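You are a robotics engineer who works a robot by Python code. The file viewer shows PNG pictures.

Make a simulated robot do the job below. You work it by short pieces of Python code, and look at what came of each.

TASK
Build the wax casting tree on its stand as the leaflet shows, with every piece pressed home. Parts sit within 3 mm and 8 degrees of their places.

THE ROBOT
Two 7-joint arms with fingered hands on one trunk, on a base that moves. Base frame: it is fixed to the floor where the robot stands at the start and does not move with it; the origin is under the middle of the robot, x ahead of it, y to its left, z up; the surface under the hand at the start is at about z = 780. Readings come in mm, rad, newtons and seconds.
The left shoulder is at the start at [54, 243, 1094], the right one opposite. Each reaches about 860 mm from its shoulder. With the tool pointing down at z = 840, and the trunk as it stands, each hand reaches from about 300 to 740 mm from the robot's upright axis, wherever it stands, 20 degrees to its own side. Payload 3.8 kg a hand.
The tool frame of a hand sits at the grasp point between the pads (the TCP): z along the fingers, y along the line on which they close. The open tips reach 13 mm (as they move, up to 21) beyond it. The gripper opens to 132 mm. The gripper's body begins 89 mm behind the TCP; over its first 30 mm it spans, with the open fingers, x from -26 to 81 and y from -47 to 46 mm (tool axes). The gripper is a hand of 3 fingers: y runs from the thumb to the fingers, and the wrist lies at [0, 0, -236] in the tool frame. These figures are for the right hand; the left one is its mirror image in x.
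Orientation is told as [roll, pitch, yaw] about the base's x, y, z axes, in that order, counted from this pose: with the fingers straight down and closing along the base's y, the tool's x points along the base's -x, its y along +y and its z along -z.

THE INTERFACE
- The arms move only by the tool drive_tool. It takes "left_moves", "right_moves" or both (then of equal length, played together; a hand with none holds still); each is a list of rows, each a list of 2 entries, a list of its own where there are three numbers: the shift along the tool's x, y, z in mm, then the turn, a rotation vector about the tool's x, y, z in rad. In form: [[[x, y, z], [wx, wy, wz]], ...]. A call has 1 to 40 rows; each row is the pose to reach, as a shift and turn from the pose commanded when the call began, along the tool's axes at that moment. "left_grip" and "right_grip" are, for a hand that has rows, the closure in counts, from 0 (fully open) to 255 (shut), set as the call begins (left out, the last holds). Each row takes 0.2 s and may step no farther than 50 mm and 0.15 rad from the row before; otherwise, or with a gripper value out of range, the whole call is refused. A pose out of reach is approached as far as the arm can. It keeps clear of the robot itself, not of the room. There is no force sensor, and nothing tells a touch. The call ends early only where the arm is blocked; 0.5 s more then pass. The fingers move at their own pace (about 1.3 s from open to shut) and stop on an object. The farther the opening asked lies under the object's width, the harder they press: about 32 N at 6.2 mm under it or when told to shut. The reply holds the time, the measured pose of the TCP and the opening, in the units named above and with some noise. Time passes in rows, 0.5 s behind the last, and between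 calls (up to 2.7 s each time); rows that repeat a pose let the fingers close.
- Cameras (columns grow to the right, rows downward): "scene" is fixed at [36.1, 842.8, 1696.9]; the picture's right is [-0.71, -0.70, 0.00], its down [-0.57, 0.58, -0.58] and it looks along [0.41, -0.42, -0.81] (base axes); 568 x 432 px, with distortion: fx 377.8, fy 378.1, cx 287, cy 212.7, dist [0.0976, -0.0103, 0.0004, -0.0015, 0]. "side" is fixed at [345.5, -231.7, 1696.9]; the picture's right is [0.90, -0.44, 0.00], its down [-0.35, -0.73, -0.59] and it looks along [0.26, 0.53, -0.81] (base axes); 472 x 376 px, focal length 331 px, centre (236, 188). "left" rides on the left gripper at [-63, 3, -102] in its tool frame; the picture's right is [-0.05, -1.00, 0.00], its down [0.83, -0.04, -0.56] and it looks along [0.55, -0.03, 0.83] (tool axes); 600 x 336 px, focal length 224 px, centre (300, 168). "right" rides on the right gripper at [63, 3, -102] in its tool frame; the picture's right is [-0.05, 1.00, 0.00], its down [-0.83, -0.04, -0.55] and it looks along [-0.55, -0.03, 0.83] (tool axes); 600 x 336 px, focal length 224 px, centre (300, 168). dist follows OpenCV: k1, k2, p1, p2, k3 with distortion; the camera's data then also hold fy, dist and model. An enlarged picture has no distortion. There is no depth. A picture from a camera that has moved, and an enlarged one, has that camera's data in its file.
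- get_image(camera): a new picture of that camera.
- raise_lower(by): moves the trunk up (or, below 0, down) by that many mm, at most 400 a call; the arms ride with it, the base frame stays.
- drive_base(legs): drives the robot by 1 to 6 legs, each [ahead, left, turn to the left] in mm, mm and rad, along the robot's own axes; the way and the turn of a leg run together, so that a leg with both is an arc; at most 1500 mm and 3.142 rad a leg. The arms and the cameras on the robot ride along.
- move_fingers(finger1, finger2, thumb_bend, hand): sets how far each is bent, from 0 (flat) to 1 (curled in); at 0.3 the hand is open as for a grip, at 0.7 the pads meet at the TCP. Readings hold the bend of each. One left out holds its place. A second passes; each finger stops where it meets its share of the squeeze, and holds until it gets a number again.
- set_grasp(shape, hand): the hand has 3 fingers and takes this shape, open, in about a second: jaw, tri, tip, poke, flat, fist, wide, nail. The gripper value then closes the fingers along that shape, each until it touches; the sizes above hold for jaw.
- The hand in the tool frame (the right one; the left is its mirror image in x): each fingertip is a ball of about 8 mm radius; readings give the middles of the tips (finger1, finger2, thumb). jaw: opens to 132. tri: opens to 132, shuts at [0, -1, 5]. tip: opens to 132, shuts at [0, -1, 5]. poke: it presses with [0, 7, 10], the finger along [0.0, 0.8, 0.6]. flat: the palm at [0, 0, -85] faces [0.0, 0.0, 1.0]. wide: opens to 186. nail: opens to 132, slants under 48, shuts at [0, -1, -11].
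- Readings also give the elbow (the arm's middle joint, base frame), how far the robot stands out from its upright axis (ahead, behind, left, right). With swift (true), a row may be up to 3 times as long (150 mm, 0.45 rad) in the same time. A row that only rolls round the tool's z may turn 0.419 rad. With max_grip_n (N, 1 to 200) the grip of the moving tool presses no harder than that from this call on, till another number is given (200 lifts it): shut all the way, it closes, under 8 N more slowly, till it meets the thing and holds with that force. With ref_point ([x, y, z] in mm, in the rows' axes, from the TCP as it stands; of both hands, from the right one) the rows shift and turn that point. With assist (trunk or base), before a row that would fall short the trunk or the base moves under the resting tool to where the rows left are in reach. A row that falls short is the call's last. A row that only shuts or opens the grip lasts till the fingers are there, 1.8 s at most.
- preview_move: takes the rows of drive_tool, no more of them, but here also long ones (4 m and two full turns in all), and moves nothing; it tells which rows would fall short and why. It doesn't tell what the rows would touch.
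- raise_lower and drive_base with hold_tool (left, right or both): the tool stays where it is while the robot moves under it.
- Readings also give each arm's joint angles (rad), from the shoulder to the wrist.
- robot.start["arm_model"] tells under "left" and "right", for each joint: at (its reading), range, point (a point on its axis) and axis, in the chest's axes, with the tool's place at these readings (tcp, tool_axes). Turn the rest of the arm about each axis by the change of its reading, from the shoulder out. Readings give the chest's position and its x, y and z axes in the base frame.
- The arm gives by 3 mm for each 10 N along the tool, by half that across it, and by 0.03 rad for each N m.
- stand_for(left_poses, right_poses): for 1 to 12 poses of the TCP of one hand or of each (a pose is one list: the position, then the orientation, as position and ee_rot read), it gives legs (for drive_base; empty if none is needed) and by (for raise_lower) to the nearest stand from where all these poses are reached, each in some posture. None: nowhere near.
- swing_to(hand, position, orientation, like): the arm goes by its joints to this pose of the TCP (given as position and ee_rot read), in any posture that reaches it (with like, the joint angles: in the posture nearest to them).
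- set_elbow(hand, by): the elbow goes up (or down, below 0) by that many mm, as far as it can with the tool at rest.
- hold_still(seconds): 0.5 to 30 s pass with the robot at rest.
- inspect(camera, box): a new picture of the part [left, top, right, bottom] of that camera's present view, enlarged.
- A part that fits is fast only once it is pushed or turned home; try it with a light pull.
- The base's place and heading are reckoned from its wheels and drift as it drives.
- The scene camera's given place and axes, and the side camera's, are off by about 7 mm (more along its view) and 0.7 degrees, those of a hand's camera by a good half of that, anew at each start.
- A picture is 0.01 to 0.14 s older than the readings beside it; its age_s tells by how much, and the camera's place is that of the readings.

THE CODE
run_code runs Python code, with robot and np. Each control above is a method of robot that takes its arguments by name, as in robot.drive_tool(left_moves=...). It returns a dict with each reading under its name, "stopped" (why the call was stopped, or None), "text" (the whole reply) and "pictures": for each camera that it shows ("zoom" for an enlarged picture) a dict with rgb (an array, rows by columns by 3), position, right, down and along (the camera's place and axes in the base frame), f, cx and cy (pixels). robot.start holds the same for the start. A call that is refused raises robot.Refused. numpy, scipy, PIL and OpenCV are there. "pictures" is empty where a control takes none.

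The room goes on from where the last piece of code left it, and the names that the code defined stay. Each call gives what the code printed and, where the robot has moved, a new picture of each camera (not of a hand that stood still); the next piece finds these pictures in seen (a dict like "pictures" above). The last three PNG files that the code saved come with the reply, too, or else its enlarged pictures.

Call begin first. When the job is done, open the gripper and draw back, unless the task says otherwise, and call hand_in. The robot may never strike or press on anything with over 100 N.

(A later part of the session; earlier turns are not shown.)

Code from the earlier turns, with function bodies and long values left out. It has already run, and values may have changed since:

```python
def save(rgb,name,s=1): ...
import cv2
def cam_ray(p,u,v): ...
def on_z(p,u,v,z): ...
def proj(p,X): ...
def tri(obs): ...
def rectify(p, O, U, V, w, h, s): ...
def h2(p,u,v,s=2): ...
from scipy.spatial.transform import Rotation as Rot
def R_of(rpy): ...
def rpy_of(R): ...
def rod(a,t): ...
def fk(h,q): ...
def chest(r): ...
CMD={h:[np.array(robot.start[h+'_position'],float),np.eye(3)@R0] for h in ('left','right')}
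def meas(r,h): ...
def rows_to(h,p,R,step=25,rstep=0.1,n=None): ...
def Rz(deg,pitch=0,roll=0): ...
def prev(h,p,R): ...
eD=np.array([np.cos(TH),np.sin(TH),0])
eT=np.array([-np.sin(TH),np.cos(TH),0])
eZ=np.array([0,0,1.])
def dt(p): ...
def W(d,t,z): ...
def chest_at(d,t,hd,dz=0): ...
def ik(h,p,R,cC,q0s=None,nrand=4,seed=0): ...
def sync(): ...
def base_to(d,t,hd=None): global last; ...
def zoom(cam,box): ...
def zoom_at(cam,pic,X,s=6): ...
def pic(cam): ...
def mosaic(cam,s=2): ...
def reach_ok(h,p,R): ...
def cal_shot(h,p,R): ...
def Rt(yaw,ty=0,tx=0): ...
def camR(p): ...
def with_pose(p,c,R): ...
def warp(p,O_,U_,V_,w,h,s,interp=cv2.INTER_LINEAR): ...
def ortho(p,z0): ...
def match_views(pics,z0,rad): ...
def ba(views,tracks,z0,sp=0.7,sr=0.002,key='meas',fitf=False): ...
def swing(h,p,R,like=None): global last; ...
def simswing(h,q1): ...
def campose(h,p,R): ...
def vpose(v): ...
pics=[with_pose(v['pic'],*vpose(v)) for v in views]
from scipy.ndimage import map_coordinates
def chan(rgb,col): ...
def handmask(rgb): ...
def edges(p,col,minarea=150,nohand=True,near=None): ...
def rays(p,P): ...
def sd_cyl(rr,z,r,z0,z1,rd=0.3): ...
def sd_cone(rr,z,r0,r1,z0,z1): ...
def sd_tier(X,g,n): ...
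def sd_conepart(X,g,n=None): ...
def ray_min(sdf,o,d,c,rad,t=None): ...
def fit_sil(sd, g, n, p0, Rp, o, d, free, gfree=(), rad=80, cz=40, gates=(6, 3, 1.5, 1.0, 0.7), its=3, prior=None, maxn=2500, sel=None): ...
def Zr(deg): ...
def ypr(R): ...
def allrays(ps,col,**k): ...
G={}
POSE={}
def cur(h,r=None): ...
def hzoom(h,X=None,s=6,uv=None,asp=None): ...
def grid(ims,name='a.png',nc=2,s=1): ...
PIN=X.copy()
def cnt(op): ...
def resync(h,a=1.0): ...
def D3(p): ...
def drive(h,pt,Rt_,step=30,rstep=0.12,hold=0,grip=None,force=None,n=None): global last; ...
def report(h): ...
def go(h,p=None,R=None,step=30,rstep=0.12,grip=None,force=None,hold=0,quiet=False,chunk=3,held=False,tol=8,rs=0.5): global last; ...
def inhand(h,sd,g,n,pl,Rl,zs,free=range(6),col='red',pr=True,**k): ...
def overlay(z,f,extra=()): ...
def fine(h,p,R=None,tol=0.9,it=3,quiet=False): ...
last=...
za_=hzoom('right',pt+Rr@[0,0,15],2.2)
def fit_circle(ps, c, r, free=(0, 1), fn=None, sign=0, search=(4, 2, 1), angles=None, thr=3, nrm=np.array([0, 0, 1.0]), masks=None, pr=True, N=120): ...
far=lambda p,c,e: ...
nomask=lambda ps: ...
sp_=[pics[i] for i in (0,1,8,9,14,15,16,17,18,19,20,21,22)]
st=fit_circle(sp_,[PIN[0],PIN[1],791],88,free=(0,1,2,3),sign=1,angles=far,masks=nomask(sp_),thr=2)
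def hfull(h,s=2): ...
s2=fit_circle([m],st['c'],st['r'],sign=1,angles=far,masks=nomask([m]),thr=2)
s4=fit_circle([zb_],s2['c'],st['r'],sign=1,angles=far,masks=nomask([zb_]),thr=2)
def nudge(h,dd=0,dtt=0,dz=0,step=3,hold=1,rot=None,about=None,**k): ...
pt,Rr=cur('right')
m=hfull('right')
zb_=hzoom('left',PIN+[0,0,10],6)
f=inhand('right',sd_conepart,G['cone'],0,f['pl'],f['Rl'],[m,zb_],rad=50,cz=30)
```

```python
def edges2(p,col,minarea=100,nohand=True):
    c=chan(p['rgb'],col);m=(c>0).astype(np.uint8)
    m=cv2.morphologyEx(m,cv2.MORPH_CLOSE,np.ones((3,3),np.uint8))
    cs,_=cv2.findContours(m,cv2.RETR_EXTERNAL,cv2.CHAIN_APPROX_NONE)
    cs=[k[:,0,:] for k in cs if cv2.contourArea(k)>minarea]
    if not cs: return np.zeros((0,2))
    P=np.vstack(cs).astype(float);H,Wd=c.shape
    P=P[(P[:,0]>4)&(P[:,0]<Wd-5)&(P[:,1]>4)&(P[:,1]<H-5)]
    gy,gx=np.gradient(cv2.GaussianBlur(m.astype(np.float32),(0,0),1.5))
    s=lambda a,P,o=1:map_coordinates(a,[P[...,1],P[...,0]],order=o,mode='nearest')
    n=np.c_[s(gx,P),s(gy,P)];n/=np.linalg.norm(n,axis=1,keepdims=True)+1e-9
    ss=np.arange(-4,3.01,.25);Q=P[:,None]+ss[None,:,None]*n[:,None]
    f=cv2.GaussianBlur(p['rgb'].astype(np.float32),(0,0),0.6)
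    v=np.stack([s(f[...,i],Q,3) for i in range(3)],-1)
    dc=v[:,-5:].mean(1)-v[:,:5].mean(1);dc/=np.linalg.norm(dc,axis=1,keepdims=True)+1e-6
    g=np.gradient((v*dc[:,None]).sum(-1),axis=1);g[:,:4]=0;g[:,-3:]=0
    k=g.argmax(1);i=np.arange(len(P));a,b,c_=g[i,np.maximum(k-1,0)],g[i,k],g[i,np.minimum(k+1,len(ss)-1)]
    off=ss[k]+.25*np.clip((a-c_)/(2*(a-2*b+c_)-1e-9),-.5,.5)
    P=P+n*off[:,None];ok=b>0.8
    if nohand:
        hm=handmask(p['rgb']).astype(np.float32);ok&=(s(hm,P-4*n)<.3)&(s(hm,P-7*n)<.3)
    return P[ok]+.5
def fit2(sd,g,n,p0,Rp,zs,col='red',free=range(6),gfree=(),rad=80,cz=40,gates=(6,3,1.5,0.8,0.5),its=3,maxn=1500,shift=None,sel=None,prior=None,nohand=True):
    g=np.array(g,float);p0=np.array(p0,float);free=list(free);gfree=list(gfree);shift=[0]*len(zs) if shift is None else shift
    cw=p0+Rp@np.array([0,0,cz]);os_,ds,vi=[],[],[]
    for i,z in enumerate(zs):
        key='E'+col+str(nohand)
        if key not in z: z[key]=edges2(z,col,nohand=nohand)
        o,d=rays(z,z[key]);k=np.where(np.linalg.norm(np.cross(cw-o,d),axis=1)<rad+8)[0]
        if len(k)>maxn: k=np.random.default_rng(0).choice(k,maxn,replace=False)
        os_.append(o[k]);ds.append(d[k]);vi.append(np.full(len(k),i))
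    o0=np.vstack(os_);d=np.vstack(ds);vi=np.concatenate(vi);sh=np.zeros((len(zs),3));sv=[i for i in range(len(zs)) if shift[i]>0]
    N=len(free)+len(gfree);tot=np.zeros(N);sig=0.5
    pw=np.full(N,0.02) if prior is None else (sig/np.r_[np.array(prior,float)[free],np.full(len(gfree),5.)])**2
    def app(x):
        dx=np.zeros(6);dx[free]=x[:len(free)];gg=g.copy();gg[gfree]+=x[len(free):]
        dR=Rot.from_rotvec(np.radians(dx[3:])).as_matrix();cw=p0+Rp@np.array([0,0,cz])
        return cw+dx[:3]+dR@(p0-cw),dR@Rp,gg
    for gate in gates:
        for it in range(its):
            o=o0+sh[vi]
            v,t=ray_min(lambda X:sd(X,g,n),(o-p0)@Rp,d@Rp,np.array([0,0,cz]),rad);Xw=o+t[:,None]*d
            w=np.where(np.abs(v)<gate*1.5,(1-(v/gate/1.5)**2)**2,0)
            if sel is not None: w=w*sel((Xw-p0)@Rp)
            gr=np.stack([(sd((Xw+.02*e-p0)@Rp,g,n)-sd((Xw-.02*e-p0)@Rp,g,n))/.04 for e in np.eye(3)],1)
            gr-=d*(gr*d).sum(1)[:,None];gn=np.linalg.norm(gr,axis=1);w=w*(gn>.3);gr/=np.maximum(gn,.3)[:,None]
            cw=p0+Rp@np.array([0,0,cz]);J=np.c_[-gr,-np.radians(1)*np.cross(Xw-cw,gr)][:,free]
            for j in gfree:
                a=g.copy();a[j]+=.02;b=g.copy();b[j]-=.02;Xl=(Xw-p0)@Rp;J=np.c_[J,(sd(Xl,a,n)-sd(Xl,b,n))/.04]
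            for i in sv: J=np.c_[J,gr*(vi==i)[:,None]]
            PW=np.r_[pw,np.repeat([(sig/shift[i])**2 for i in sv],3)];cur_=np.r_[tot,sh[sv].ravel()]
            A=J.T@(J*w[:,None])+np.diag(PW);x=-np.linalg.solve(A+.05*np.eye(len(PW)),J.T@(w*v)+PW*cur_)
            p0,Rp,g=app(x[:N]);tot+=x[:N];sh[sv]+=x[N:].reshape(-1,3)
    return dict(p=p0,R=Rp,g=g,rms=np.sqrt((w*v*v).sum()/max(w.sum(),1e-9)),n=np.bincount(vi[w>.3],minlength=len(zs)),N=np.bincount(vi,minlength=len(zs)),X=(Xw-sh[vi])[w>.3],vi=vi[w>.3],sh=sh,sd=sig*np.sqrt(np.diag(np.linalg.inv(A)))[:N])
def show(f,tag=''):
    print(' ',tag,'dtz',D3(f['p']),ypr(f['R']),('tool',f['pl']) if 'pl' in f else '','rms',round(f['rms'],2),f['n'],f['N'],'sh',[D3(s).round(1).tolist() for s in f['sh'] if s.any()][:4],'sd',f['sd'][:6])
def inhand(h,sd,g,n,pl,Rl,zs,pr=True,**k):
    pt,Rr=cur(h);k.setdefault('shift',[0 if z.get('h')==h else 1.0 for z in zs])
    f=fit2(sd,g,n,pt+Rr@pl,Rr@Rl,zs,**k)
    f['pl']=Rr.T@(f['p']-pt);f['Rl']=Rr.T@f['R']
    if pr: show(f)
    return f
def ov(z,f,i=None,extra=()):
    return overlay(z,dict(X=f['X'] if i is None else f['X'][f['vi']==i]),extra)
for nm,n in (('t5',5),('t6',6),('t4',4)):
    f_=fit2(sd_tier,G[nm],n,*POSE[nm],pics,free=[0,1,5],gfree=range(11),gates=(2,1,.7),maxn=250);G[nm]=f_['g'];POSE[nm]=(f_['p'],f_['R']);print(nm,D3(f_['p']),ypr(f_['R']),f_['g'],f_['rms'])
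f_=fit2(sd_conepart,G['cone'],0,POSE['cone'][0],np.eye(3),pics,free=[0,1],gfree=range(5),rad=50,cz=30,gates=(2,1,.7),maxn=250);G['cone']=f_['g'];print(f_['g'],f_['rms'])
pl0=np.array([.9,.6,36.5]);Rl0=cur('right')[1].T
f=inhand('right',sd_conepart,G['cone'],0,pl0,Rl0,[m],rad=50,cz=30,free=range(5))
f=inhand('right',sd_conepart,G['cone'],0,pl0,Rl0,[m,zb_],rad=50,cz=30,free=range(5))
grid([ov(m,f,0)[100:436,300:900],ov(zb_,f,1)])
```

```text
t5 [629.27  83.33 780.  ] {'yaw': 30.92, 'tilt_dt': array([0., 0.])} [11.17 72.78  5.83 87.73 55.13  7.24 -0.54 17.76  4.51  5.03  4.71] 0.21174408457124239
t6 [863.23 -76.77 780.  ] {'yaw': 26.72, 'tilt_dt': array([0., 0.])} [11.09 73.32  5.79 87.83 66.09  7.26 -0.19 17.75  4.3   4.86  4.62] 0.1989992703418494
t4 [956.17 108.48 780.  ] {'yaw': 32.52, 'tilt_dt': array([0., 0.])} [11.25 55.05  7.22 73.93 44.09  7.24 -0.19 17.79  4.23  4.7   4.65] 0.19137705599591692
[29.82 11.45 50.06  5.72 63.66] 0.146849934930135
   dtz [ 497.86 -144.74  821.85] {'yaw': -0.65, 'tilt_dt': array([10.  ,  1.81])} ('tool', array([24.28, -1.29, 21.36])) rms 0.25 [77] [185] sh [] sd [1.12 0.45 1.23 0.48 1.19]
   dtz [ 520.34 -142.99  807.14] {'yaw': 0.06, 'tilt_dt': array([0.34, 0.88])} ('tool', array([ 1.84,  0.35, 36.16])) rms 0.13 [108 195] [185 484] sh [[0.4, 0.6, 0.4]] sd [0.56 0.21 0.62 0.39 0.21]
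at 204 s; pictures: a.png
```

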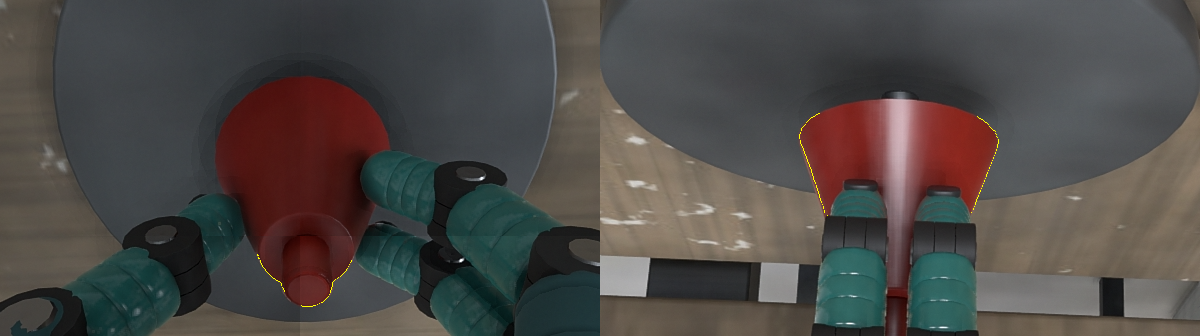

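```python
def handmask(rgb):
    f=cv2.GaussianBlur(rgb.astype(np.float32),(0,0),1.0);r,g,b=f[...,0],f[...,1],f[...,2]
    return (g>r*1.35+4)&(b>g*0.8)&(b<g*1.35)
for z in (m,zb_): z.pop('EredTrue',None)
f=inhand('right',sd_conepart,G['cone'],0,pl0,Rl0,[m],rad=50,cz=30,free=range(5))
f=inhand('right',sd_conepart,G['cone'],0,pl0,Rl0,[m,zb_],rad=50,cz=30,free=range(5))
o_,d_=cam_ray(zb_,600-601/2,336-482/2);X=o_+d_*((-142.5-dt(o_)[1])/dt(d_)[1]);print('pin foot in left view',D3(X+f['sh'][1]))
grid([ov(m,f,0)[100:436,300:900],ov(zb_,f,1)])
```

```text
dtz [ 519.66 -142.65  807.32] {'yaw': -0.04, 'tilt_dt': array([0.85, 0.55])} ('tool', array([ 2.52,  0.68, 35.97])) rms 0.1 [360] [490] sh [] sd [0.18 0.06 0.3  0.13 0.28]
   dtz [ 519.67 -142.64  807.43] {'yaw': 0.01, 'tilt_dt': array([0.72, 0.53])} ('tool', array([ 2.52,  0.7 , 35.86])) rms 0.09 [344 301] [490 653] sh [[-0.3, 0.4, 0.6]] sd [0.1  0.05 0.18 0.09 0.13]
pin foot in left view [ 519.2  -142.09  791.88]
at 204 s; pictures: a.png
```

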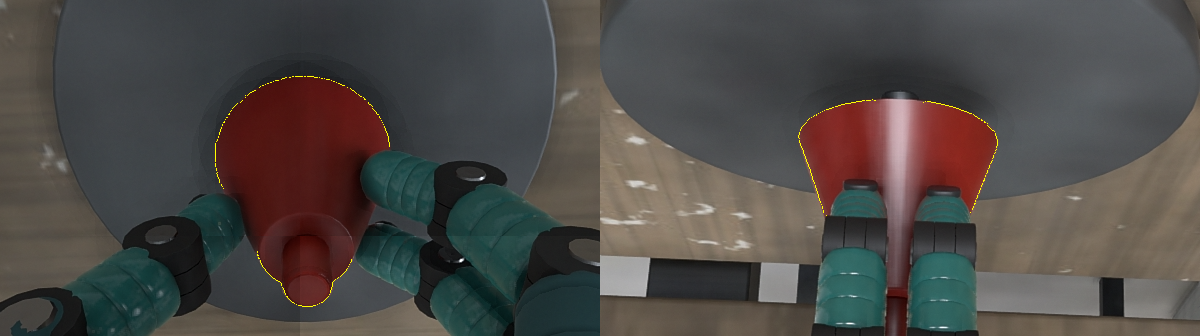

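```python
def look_cone():
    global f,za_,zb_
    pt,Rr=cur('right');za_=hzoom('right',pt+Rr@[0,0,15],2.4);zb_=hzoom('left',PIN+[0,0,10],6)
    f=inhand('right',sd_conepart,G['cone'],0,f['pl'],f['Rl'],[za_,zb_],rad=50,cz=30,free=range(5))
nudge('right',-0.1,0.4,-8,step=2);look_cone()
nudge('right',0,0,-7,step=2);look_cone()
grid([ov(za_,f,0)[::-1,::-1],ov(zb_,f,1)[::-1,::-1]])
```

```text
r t 205.4 dtz [ 522.7 -144.1  835.2] err [ 2.4 -2.5 -0.3] mrad [-3. -4.  0.] open 32.1 elb [ 317. -323. 1190.] q [ 2.3  1.9 -2.2  2.3  1.6 -1.2 -0.7]
   dtz [ 519.83 -143.13  798.93] {'yaw': 0.01, 'tilt_dt': array([ 1.73, -0.18])} ('tool', array([ 3.01,  1.14, 36.26])) rms 0.1 [416 294] [744 654] sh [[0.1, -0.6, 0.4]] sd [0.1  0.04 0.17 0.08 0.13]
r t 206.5 dtz [ 521.8 -142.9  829.6] err [ 1.5 -1.3  1.1] mrad [-5. -2.  0.] open 32.5 elb [ 321. -321. 1196.] q [ 2.3  1.8 -2.2  2.3  1.6 -1.1 -0.7]
   dtz [ 519.67 -142.55  793.99] {'yaw': 0.03, 'tilt_dt': array([-0.46, -0.  ])} ('tool', array([ 2.21,  0.58, 35.61])) rms 0.11 [394 305] [549 670] sh [[-0.2, -1.5, 1.1]] sd [0.1  0.04 0.18 0.08 0.13]
at 207 s; pictures: scene, right, side, a.png
```

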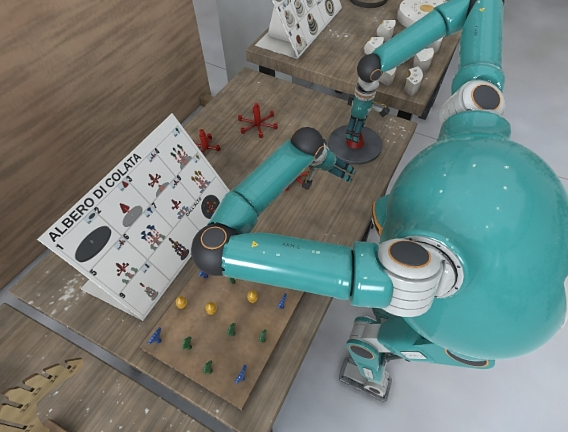

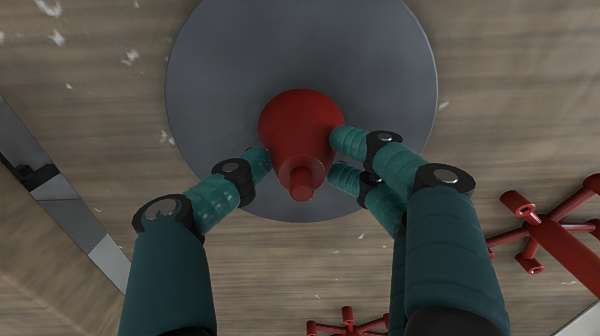

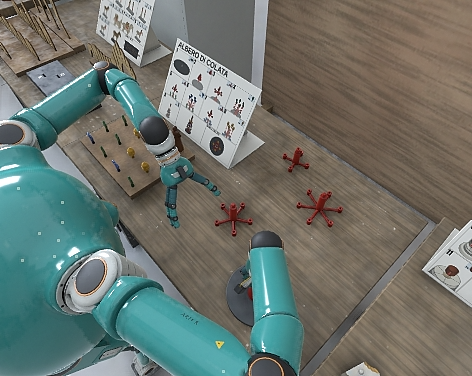

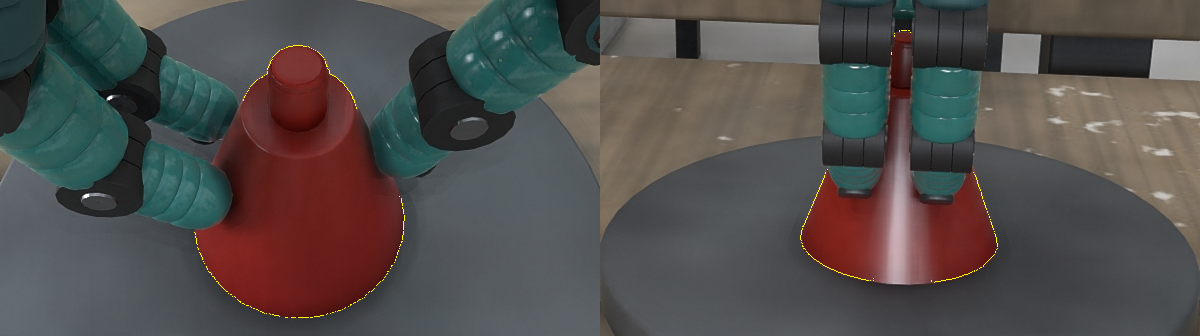

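```python
def zl(): print('   z in left view',round(f['p'][2]-f['sh'][1][2]+0*1,2), 'pixel row',proj(zb_,f['p']-f['sh'][1])[0]-[zb_['cx'],zb_['cy']])
zl()
nudge('right',0,0,-1,grip=255,force=15,hold=3);look_cone();zl()
for i in range(3):
    nudge('right',0,0,-2,step=1);look_cone();zl()
grid([ov(za_,f,0)[::-1,::-1],zb_['rgb'][::-1,::-1]])
```

```text
z in left view 792.88 pixel row [ -34.5  -100.56]
r t 207.4 dtz [ 521.7 -142.9  829.3] err [ 1.4 -1.3  1.8] mrad [-2. -3.  2.] open 31.4 elb [ 318. -324. 1191.] q [ 2.3  1.8 -2.2  2.3  1.6 -1.1 -0.7]
   dtz [ 519.67 -142.61  793.59] {'yaw': 0.14, 'tilt_dt': array([-0.2 , -0.07])} ('tool', array([ 2.15,  0.38, 35.7 ])) rms 0.1 [375 311] [621 677] sh [[-0.2, -1.4, 0.8]] sd [0.1  0.05 0.18 0.08 0.13]
   z in left view 792.76 pixel row [ -34.47 -100.28]
r t 208.1 dtz [ 521.7 -143.   829.3] err [ 1.4 -1.4  3.8] mrad [-2. -5.  2.] open 31.4 elb [ 318. -324. 1191.] q [ 2.3  1.8 -2.2  2.3  1.6 -1.1 -0.7]
   dtz [ 519.58 -142.72  793.88] {'yaw': 0.14, 'tilt_dt': array([-0.21, -0.18])} ('tool', array([ 2.28,  0.37, 35.41])) rms 0.1 [392 314] [670 725] sh [[-0.2, -1.5, 0.9]] sd [0.1  0.05 0.18 0.08 0.13]
   z in left view 792.99 pixel row [-33.98 -99.78]
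r t 208.8 dtz [ 521.7 -143.   829.1] err [ 1.4 -1.4  5.6] mrad [-4. -7.  1.] open 31.4 elb [ 318. -324. 1191.] q [ 2.3  1.8 -2.2  2.3  1.6 -1.1 -0.7]
   dtz [ 519.62 -142.83  793.83] {'yaw': 0.08, 'tilt_dt': array([-0.32, -0.07])} ('tool', array([ 2.32,  0.32, 35.26])) rms 0.11 [395 308] [624 675] sh [[-1.7, -0.4, 1.3]] sd [0.1  0.05 0.18 0.08 0.13]
   z in left view 792.48 pixel row [-33.51 -99.57]
r t 209.5 dtz [ 521.5 -141.4  827.7] err [1.2 0.2 6.2] mrad [-4. -9.  1.] open 31.6 elb [ 318. -324. 1191.] q [ 2.3  1.8 -2.2  2.3  1.5 -1.1 -0.7]
   dtz [ 519.45 -141.25  792.8 ] {'yaw': 0.08, 'tilt_dt': array([-0.35, -0.08])} ('tool', array([ 2.4 ,  0.29, 34.88])) rms 0.11 [407 305] [673 678] sh [[-2.3, 0.8, -0.2]] sd [0.1  0.04 0.18 0.08 0.13]
   z in left view 792.97 pixel row [-33.38 -99.71]
at 210 s; pictures: scene, side, a.png
```

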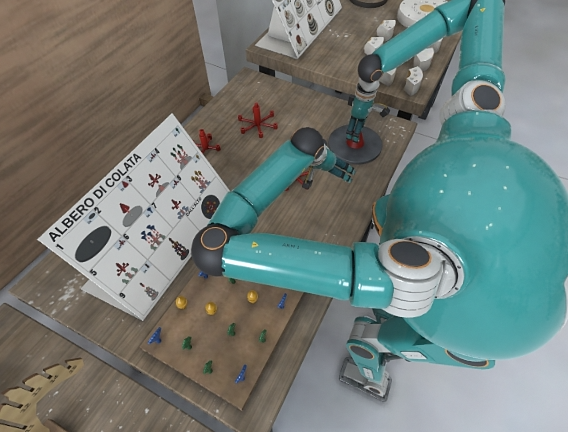

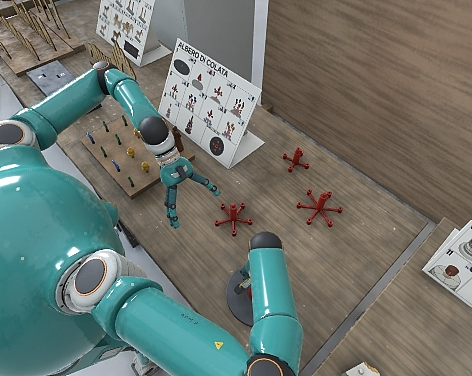

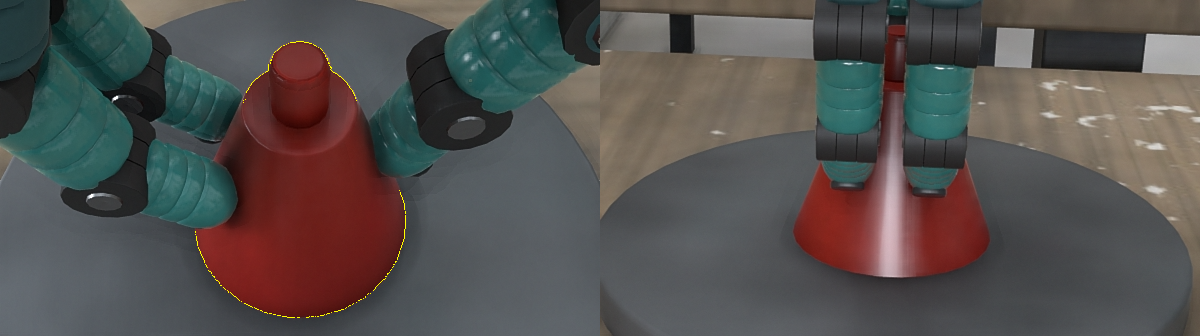

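```python
nudge('right',1.0,-0.5,6,step=2);look_cone();zl()
nudge('right',0,0,0,grip=255,force=4,hold=2)
nudge('right',0,0,4,step=1);look_cone();zl()
s4=fit_circle([zb_],[*f['p'][:2],792],st['r'],free=(0,1),sign=1,angles=far,masks=nomask([zb_]),thr=2)
s3=fit_circle([za_],[*f['p'][:2],792],st['r'],free=(0,1),sign=1,angles=far,masks=nomask([za_]),thr=2)
grid([ov(za_,f,0)[::-1,::-1],zb_['rgb'][::-1,::-1]])
```

```text
r t 210.6 dtz [ 521.6 -142.5  828.3] err [ 0.3 -0.4  0.8] mrad [-3. -3.  1.] open 31.6 elb [ 319. -324. 1192.] q [ 2.3  1.8 -2.2  2.3  1.6 -1.1 -0.7]
   dtz [ 519.38 -142.21  793.14] {'yaw': 0.09, 'tilt_dt': array([-0.72, -0.08])} ('tool', array([ 2.37,  0.37, 35.15])) rms 0.12 [377 317] [670 676] sh [[-1.4, 0.2, -0.0]] sd [0.09 0.04 0.16 0.08 0.1 ]
   z in left view 793.17 pixel row [ -33.87 -100.51]
r t 211.7 dtz [ 521.8 -142.5  828.7] err [ 0.5 -0.4  1.2] mrad [-3. -3.  1.] open 30.7 elb [ 319. -324. 1192.] q [ 2.3  1.8 -2.2  2.3  1.6 -1.1 -0.7]
r t 212.8 dtz [ 521.  -142.8  831.4] err [-0.3 -0.7 -0.1] mrad [-3. -3.  1.] open 30.1 elb [ 317. -323. 1193.] q [ 2.3  1.8 -2.2  2.3  1.6 -1.1 -0.7]
   dtz [ 518.4  -142.06  793.91] {'yaw': 0.08, 'tilt_dt': array([-0.51, -0.2 ])} ('tool', array([ 2.73,  0.88, 37.48])) rms 0.11 [390 339] [618 771] sh [[-0.4, -1.2, 1.4]] sd [0.09 0.04 0.16 0.08 0.1 ]
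   z in left view 792.51 pixel row [ -35.35 -100.31]
  circle dtz [ 518.27 -139.94  792.  ] r 89.67 n 32 48 med 0.12
  circle dtz [ 518.22 -141.94  792.  ] r 89.67 n 24 27 med 0.05
at 213 s; pictures: scene, side, a.png
```

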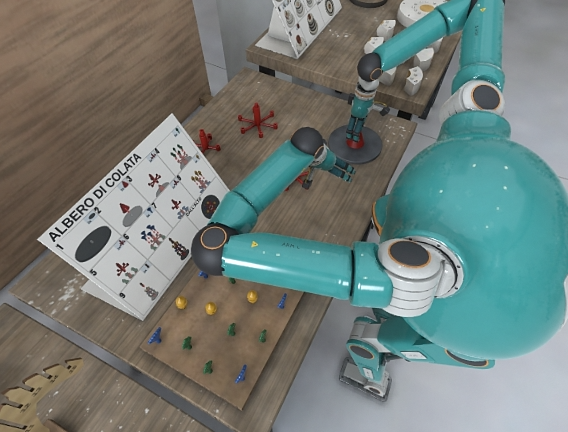

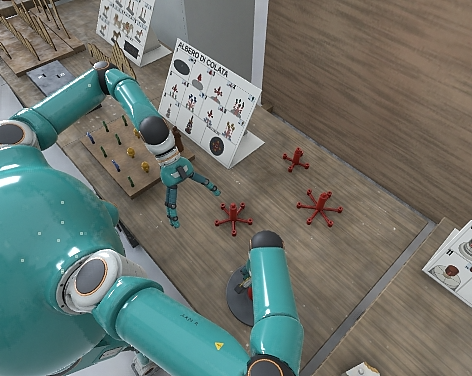

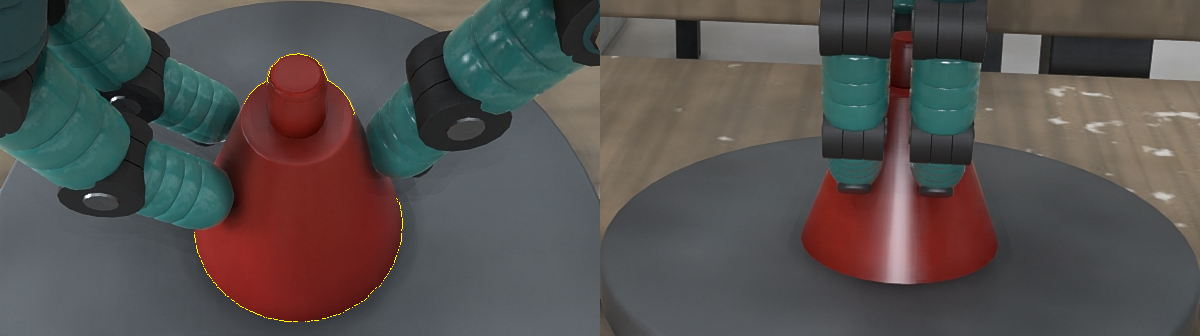

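```python
go('right',grip=cnt(70),hold=2,quiet=True)
go('right',W(521,-143,900),step=15,quiet=True)
z=hzoom('left',PIN+[0,0,25],6)
go('right',W(640,-100,970),quiet=True)
go('left',W(520,230,990),Rt(107,10),quiet=True)
go('left',W(470,460,1040),Rt(107,0))
r=base_to(228,215)
print(last['left_elbow'],last['right_elbow'])
p4=POSE['t4'][0]
go('right',W(800,60,960),Rt(30,-15))
print(reach_ok('right',W(935,103,860),Rt(30,-30)),reach_ok('right',W(955,106,824),Rt(30,-30)))
grid([z['rgb'][::-1,::-1]],nc=1,s=1.5)
```

```text
l t 224.0 dtz [ 468.5  463.4 1041.4] err [-1.5  3.4  1.4] mrad [-4.  3. -1.] open 131.8 elb [ 358.  732. 1208.] q [ 2.   1.7 -0.9  2.4 -1.   1.7  1.3]
None [155.6, 277.5, 0.295] [228.39 221.48] [382.9, 600.4, 1040.3] [706.2, 111.5, 968.1]
[196.9, 828.5, 1210.6] [521.7, -127.0, 1238.9]
r t 228.3 dtz [800.3  59.2 960. ] err [ 0.3 -0.8  0. ] mrad [0. 3. 1.] open 69.1 elb [ 552. -180. 1252.] q [ 2.4  1.1 -1.8  1.7  1.8 -1.1 -0.8]
True True
at 228 s; pictures: scene, right, left, side, a.png
```

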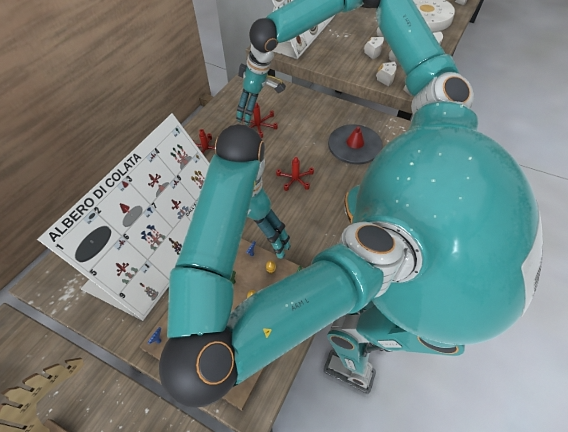

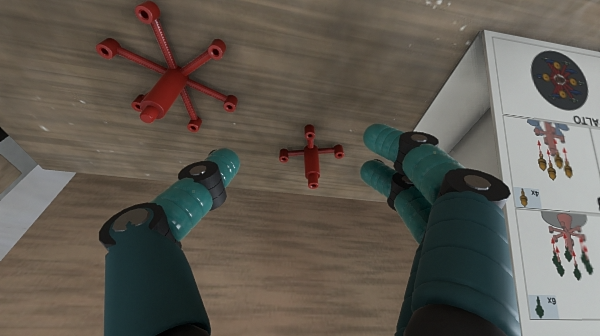

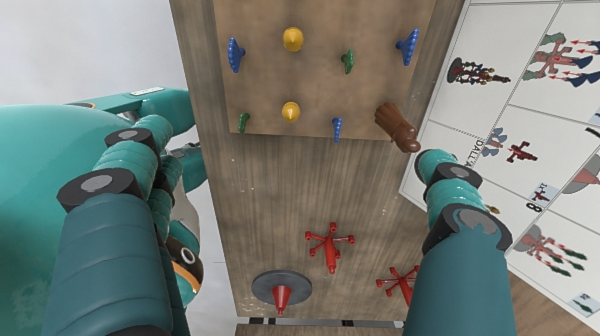

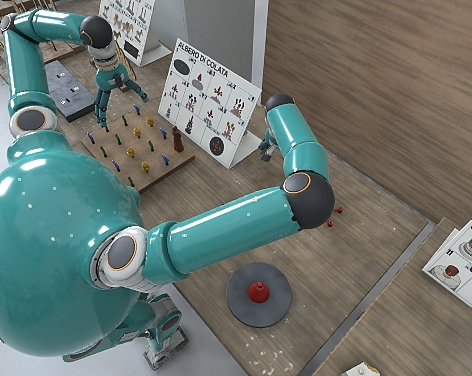

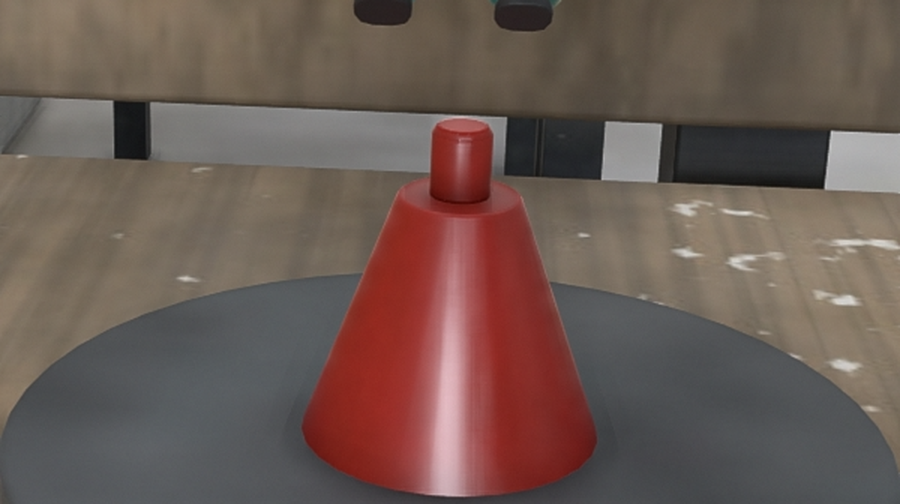

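```python
for ty in (-20,-25,-30):
    print(ty,reach_ok('right',W(954,106,824),Rt(30,ty)),reach_ok('right',W(940,103,880),Rt(30,ty)))
Rg=Rt(30,-28)
go('right',p4+[0,0,44]-70*Rg[:,2]-2*Rg[:,1],Rg,grip=cnt(55),hold=2)
z=hzoom('right',p4+[0,0,30],2.2)
f=fit2(sd_tier,G['t4'],4,*POSE['t4'],[z],free=[0,1,5],gates=(10,6,3,1.5,.7));show(f)
grid([ov(z,f)],nc=1)
```

```text
-20 True True
-25 True True
-30 True True
r t 230.8 dtz [923.8  97.9 884.7] err [-0.9 -1.  -1.1] mrad [-0.  2.  0.] open 55.5 elb [ 608. -119. 1190.] q [ 2.2  0.9 -1.9  1.4  1.6 -0.8 -0.8]
   dtz [953.48 107.45 780.  ] {'yaw': 32.44, 'tilt_dt': array([0., 0.])}  rms 0.26 [983] [1022] sh [] sd [0.03 0.03 0.05]
at 231 s; pictures: scene, right, side, a.png
```

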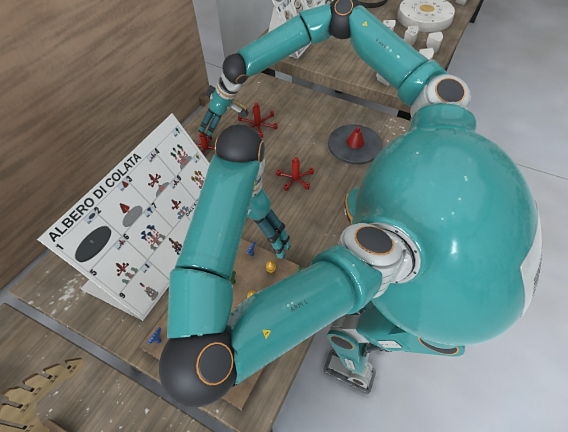

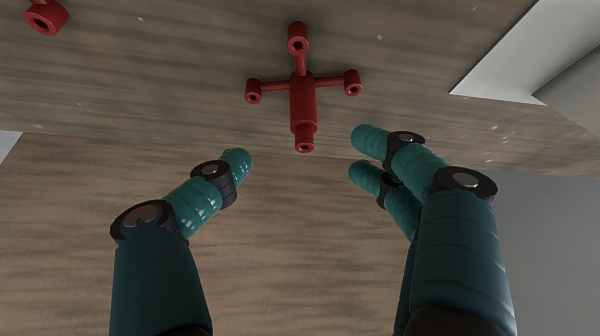

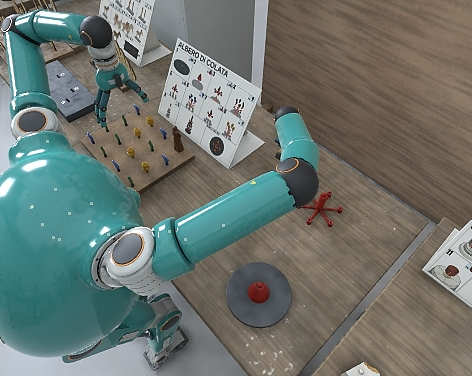

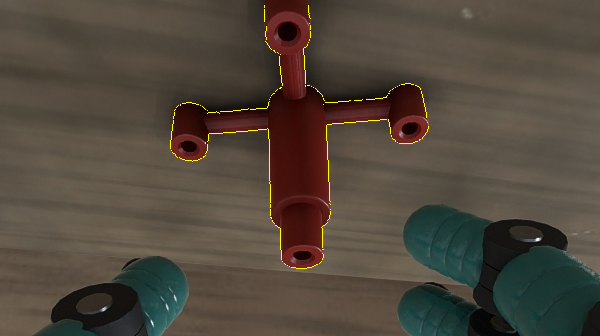

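```python
p4,R4=f['p'],f['R'];Rg=Rt(30,-20)
pg=p4+[0,0,42]-4.5*Rg[:,2]-2*Rg[:,1]
go('right',pg-25*Rg[:,2],Rg,step=15,hold=1,quiet=True);fine('right',pg-25*Rg[:,2],Rg)
go('right',pg,Rg,step=10,hold=1)
go('right',grip=cnt(32),hold=1,quiet=True)
r=go('right',grip=255,force=7,hold=8);print(r['right_fingertips'])
pt,Rr=cur('right');pl,Rl=Rr.T@(p4-pt),Rr.T@R4
nudge('right',0,0,10)
for i in range(2):
    pt,Rr=cur('right');z=hzoom('right',pt+Rr@[0,0,15],1.8)
    f=inhand('right',sd_tier,G['t4'],4,pl,Rl,[z]);last=robot.hold_still(seconds=2);print(last['right_opening'])
grid([ov(z,f)],nc=1)
```

```text
r t 233.8 dtz [943.4 102.4 851. ] err [-0.8 -0.8  1.3] mrad [ 0. -1.  1.] open 55.5 elb [ 626.  -76. 1149.] q [ 2.1  0.7 -1.8  1.1  1.8 -1.  -1. ]
r t 234.8 dtz [949.8 105.2 827.8] err [-2.6  0.1  1.6] mrad [-0.  1.  0.] open 55.5 elb [ 631.  -68. 1134.] q [ 2.1  0.7 -1.8  1.   1.8 -0.9 -1.1]
r t 238.9 dtz [949.7 105.3 827.9] err [-2.8  0.1  1.7] mrad [-0.  1.  0.] open 14.1 elb [ 626.  -67. 1134.] q [ 2.1  0.7 -1.8  1.   1.8 -0.9 -1.1]
[[12.0, 11.0, 4.8], [-12.2, 16.8, 5.0], [-0.1, -16.6, 3.7]]
r t 240.1 dtz [951.  106.7 837.7] err [-1.4  1.5  1.5] mrad [-0.  1.  0.] open 15.0 elb [ 630.  -69. 1140.] q [ 2.1  0.7 -1.8  1.   1.8 -0.9 -1.1]
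   dtz [956.07 108.83 789.49] {'yaw': 31.13, 'tilt_dt': array([ 0.1 , -0.08])} ('tool', array([11.33,  0.94, 47.17])) rms 0.16 [869] [1006] sh [] sd [0.13 0.07 0.09 0.09 0.14 0.06]
15.0
   dtz [956.11 108.61 789.29] {'yaw': 31.08, 'tilt_dt': array([ 0.04, -0.03])} ('tool', array([11.33,  0.94, 47.17])) rms 0.16 [872] [992] sh [] sd [0.13 0.07 0.09 0.09 0.15 0.06]
15.0
at 244 s; pictures: scene, right, side, a.png
```

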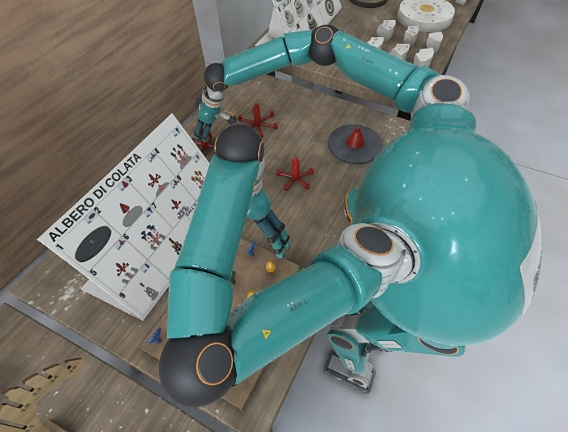

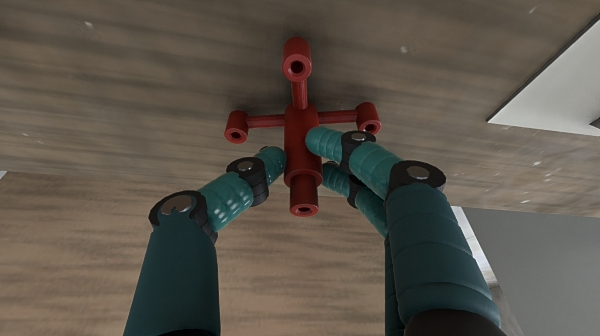

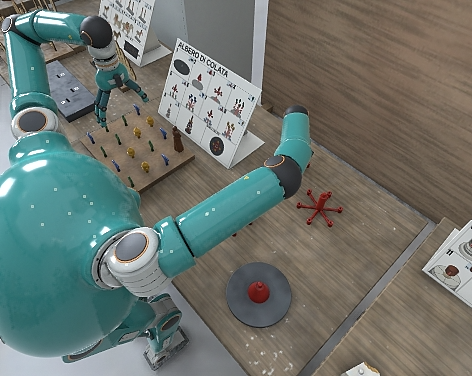

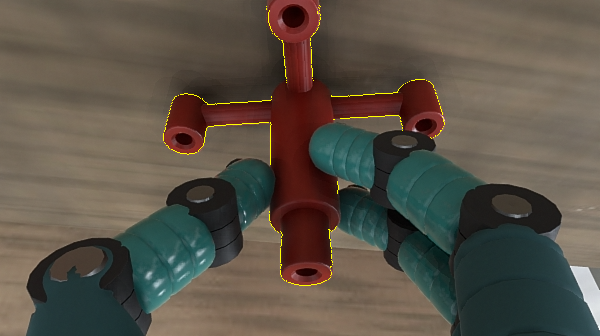

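```python
def tool_for(f,p,R):
    Rr=R@f['Rl'].T;return np.array(p)-Rr@f['pl'],Rr
go('right',*tool_for(f,W(950,108,835),Zr(31)),step=12,held=10,quiet=True)
go('right',*tool_for(f,W(740,125,835),Zr(31)),step=20,held=10)
go('right',*tool_for(f,W(660,190,835),Zr(31)),step=20,held=10,quiet=True)
go('right',*tool_for(f,W(620,235,835),Zr(31)),step=20,held=10,quiet=True)
go('right',*tool_for(f,W(620,235,792),Zr(31)),step=12,held=10,hold=1)
pt,Rr=cur('right');z=hzoom('right',pt+Rr@[0,0,15],1.8)
f=inhand('right',sd_tier,G['t4'],4,f['pl'],f['Rl'],[z])
grid([ov(z,f)],nc=1)
```

```text
r t 249.6 dtz [734.4 123.6 881.8] err [-0.5  0.8 -1.4] mrad [ 1. -0.  0.] open 14.1 elb [ 576. -150. 1239.] q [ 2.4  1.  -1.9  2.1  1.4 -1.  -0.2]
r t 254.8 dtz [615.8 233.1 840.9] err [0.9 0.2 0.7] mrad [ 0.  2. -1.] open 14.0 elb [ 610.  -23. 1230.] q [ 2.3  0.6 -1.9  2.2  1.3 -1.1  0.4]
   dtz [623.09 235.17 792.74] {'yaw': 30.27, 'tilt_dt': array([-2.76,  0.1 ])} ('tool', array([ 9.22,  0.33, 47.88])) rms 0.15 [803] [1197] sh [] sd [0.14 0.08 0.1  0.1  0.15 0.06]
at 255 s; pictures: scene, right, side, a.png
```

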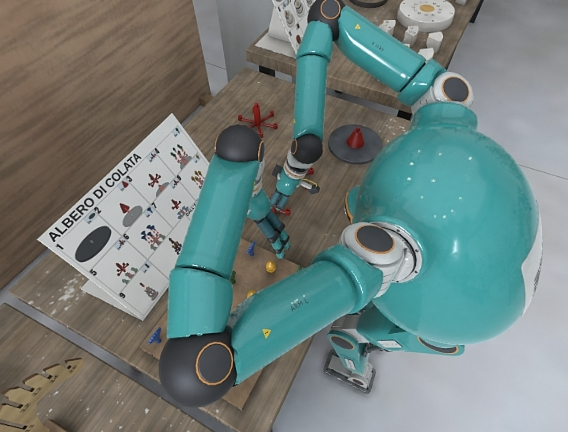

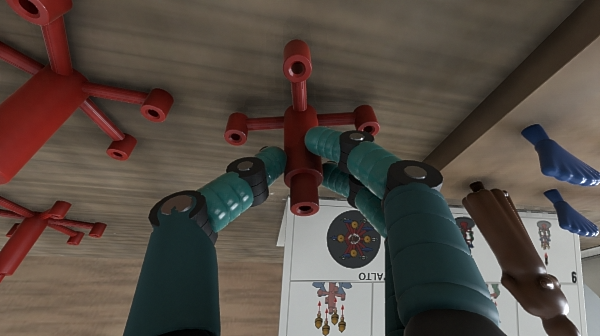

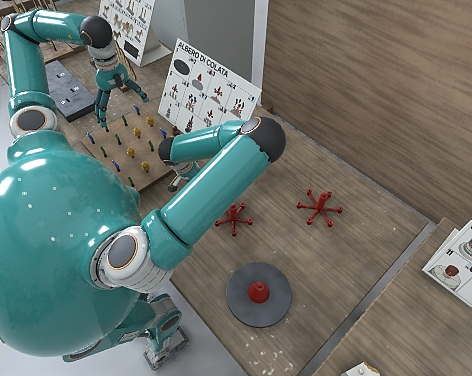

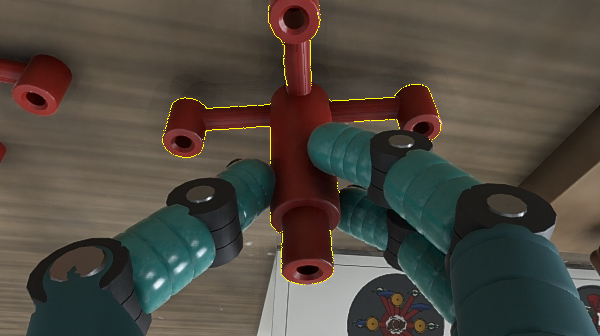

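```python
resync('right')
go('right',*tool_for(f,W(622,235,785),Zr(30.3)),step=5,held=10,quiet=True)
go('right',*tool_for(f,W(622,235,779.3),Zr(30.3)),step=2,held=10,hold=1)
go('right',grip=cnt(50),hold=2,quiet=True)
go('right',CMD['right'][0]-80*CMD['right'][1][:,2],step=15,quiet=True)
z=hzoom('right',W(622,235,810),2.2)
f4=fit2(sd_tier,G['t4'],4,W(622,235,780),Zr(30.3),[z],free=[0,1,5]);show(f4);POSE['t4']=(f4['p'],f4['R'])
go('right',W(640,180,950),Rt(20,-10),quiet=True)
go('right',W(800,-70,930),Rt(17,0))
for yw in (-13,17,47): print(yw,[reach_ok('right',W(862,-78,z_),Rz(yw)) for z_ in (840,900,940)])
z6=hzoom('right',POSE['t6'][0]+[0,0,30],2)
f=fit2(sd_tier,G['t6'],6,*POSE['t6'],[z6],free=[0,1,5],gates=(10,6,3,1.5,.7));show(f)
grid([ov(z,f4),ov(z6,f)])
```

```text
r t 256.5 dtz [616.4 231.1 827.8] err [-0.6 -1.7  0. ] mrad [ 2. -8.  0.] open 14.1 elb [ 614.  -27. 1217.] q [ 2.3  0.6 -1.9  2.2  1.3 -1.   0.4]
   dtz [620.85 233.72 780.  ] {'yaw': 30.48, 'tilt_dt': array([0., 0.])}  rms 0.19 [784] [1019] sh [] sd [0.03 0.03 0.05]
r t 265.9 dtz [800.5 -69.1 930.3] err [0.5 0.9 0.3] mrad [ 3. -1.  1.] open 49.4 elb [ 543. -215. 1214.] q [ 2.2  1.3 -1.8  1.5  1.9 -1.4 -1. ]
-13 [True, True, True]
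17 [True, True, True]
47 [True, True, True]
   dtz [862.74 -76.25 780.  ] {'yaw': 26.79, 'tilt_dt': array([0., 0.])}  rms 0.22 [1055] [1179] sh [] sd [0.02 0.02 0.02]
at 266 s; pictures: scene, right, side, a.png
```

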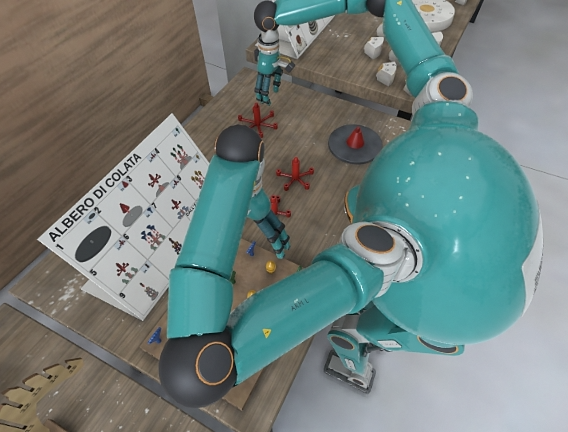

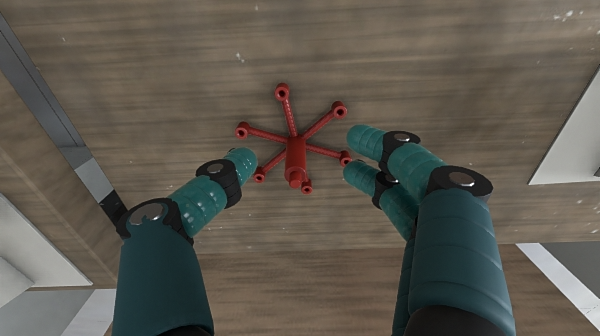

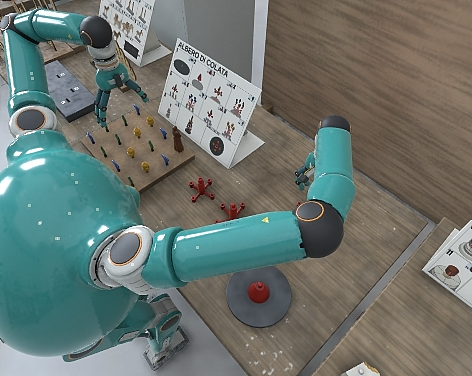

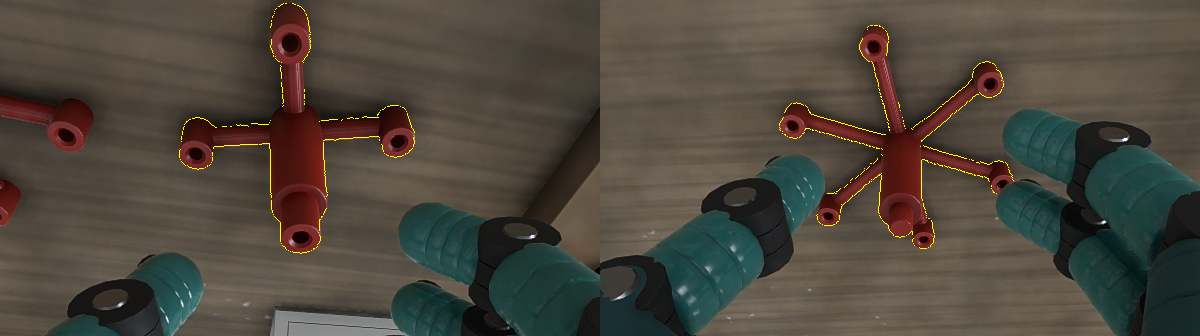

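```python
p6,R6=f['p'],f['R'];Rg=Rz(-3)
pg=p6+[0,0,56+4.5]-2*Rg[:,1]
go('right',pg+[0,0,45],Rg,step=20,hold=1,quiet=True);fine('right',pg+[0,0,45],Rg,quiet=True)
z6=hzoom('right',p6+[0,0,30],1.6);f=fit2(sd_tier,G['t6'],6,p6,R6,[z6],free=[0,1,2,5]);show(f);p6=f['p'];pg=p6+[0,0,56+4.5]-2*Rg[:,1]
go('right',pg,Rg,step=12,hold=1,quiet=True);fine('right',pg,Rg)
go('right',grip=cnt(32),hold=1,quiet=True)
r=go('right',grip=255,force=12,hold=6);print(r['right_fingertips'])
pt,Rr=cur('right');pl,Rl=Rr.T@(p6-pt),Rr.T@R6
nudge('right',0,0,10)
def own_tier(h,nm,n,pl,Rl,s=1.4):
    global za_
    pt,Rr=cur(h);za_=hzoom(h,pt+Rr@[0,0,25],s)
    return inhand(h,sd_tier,G[nm],n,pl,Rl,[za_])
f=own_tier('right','t6',6,pl,Rl)
go('right',*tool_for(f,W(760,-110,830),Zr(46.6)),step=15,held=10)
r=base_to(165,215)
f=own_tier('right','t6',6,f['pl'],f['Rl'])
grid([ov(za_,f)],nc=1)
```

```text
dtz [862.29 -77.39 779.18] {'yaw': 26.75, 'tilt_dt': array([0., 0.])}  rms 0.2 [1148] [1374] sh [] sd [0.04 0.03 0.12 0.02]
r t 271.5 dtz [862.  -79.2 839.1] err [ 0.4  0.1 -0.6] mrad [-0. -3.  1.] open 49.4 elb [ 588. -176. 1158.] q [ 2.   1.  -1.8  1.1  2.  -1.2 -0.8]
r t 275.4 dtz [861.8 -79.  839. ] err [ 0.2  0.3 -0.7] mrad [-0. -3.  1.] open 15.9 elb [ 588. -174. 1156.] q [ 2.   1.  -1.8  1.1  2.  -1.2 -0.8]
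[[11.6, 14.9, 4.6], [-12.2, 15.2, 5.8], [0.7, -15.4, 3.0]]
r t 276.5 dtz [861.8 -79.1 846.5] err [ 0.2  0.2 -3.2] mrad [-0. -3.  1.] open 15.9 elb [ 591. -176. 1159.] q [ 2.   1.  -1.8  1.1  2.  -1.3 -0.8]
   dtz [861.71 -77.13 787.92] {'yaw': 26.36, 'tilt_dt': array([0.35, 0.74])} ('tool', array([ 0.94,  1.77, 58.58])) rms 0.18 [941] [1114] sh [] sd [0.08 0.04 0.11 0.06 0.1  0.03]
r t 280.0 dtz [ 761.  -113.4  887.4] err [ 0.3 -0.8 -1.1] mrad [-0. -1. -1.] open 15.8 elb [ 508. -258. 1202.] q [ 2.1  1.4 -1.8  1.7  1.9 -1.3 -1. ]
None [96.1, 247.1, 0.295] [162.69 209.35] [321.5, 575.5, 1041.0] [702.9, 84.9, 888.2]
   dtz [ 697.27 -116.9   829.34] {'yaw': 46.47, 'tilt_dt': array([0.16, 0.06])} ('tool', array([ 0.8 ,  1.67, 58.89])) rms 0.13 [1035] [1203] sh [] sd [0.07 0.04 0.11 0.06 0.08 0.03]
at 281 s; pictures: scene, right, left, side, a.png
```

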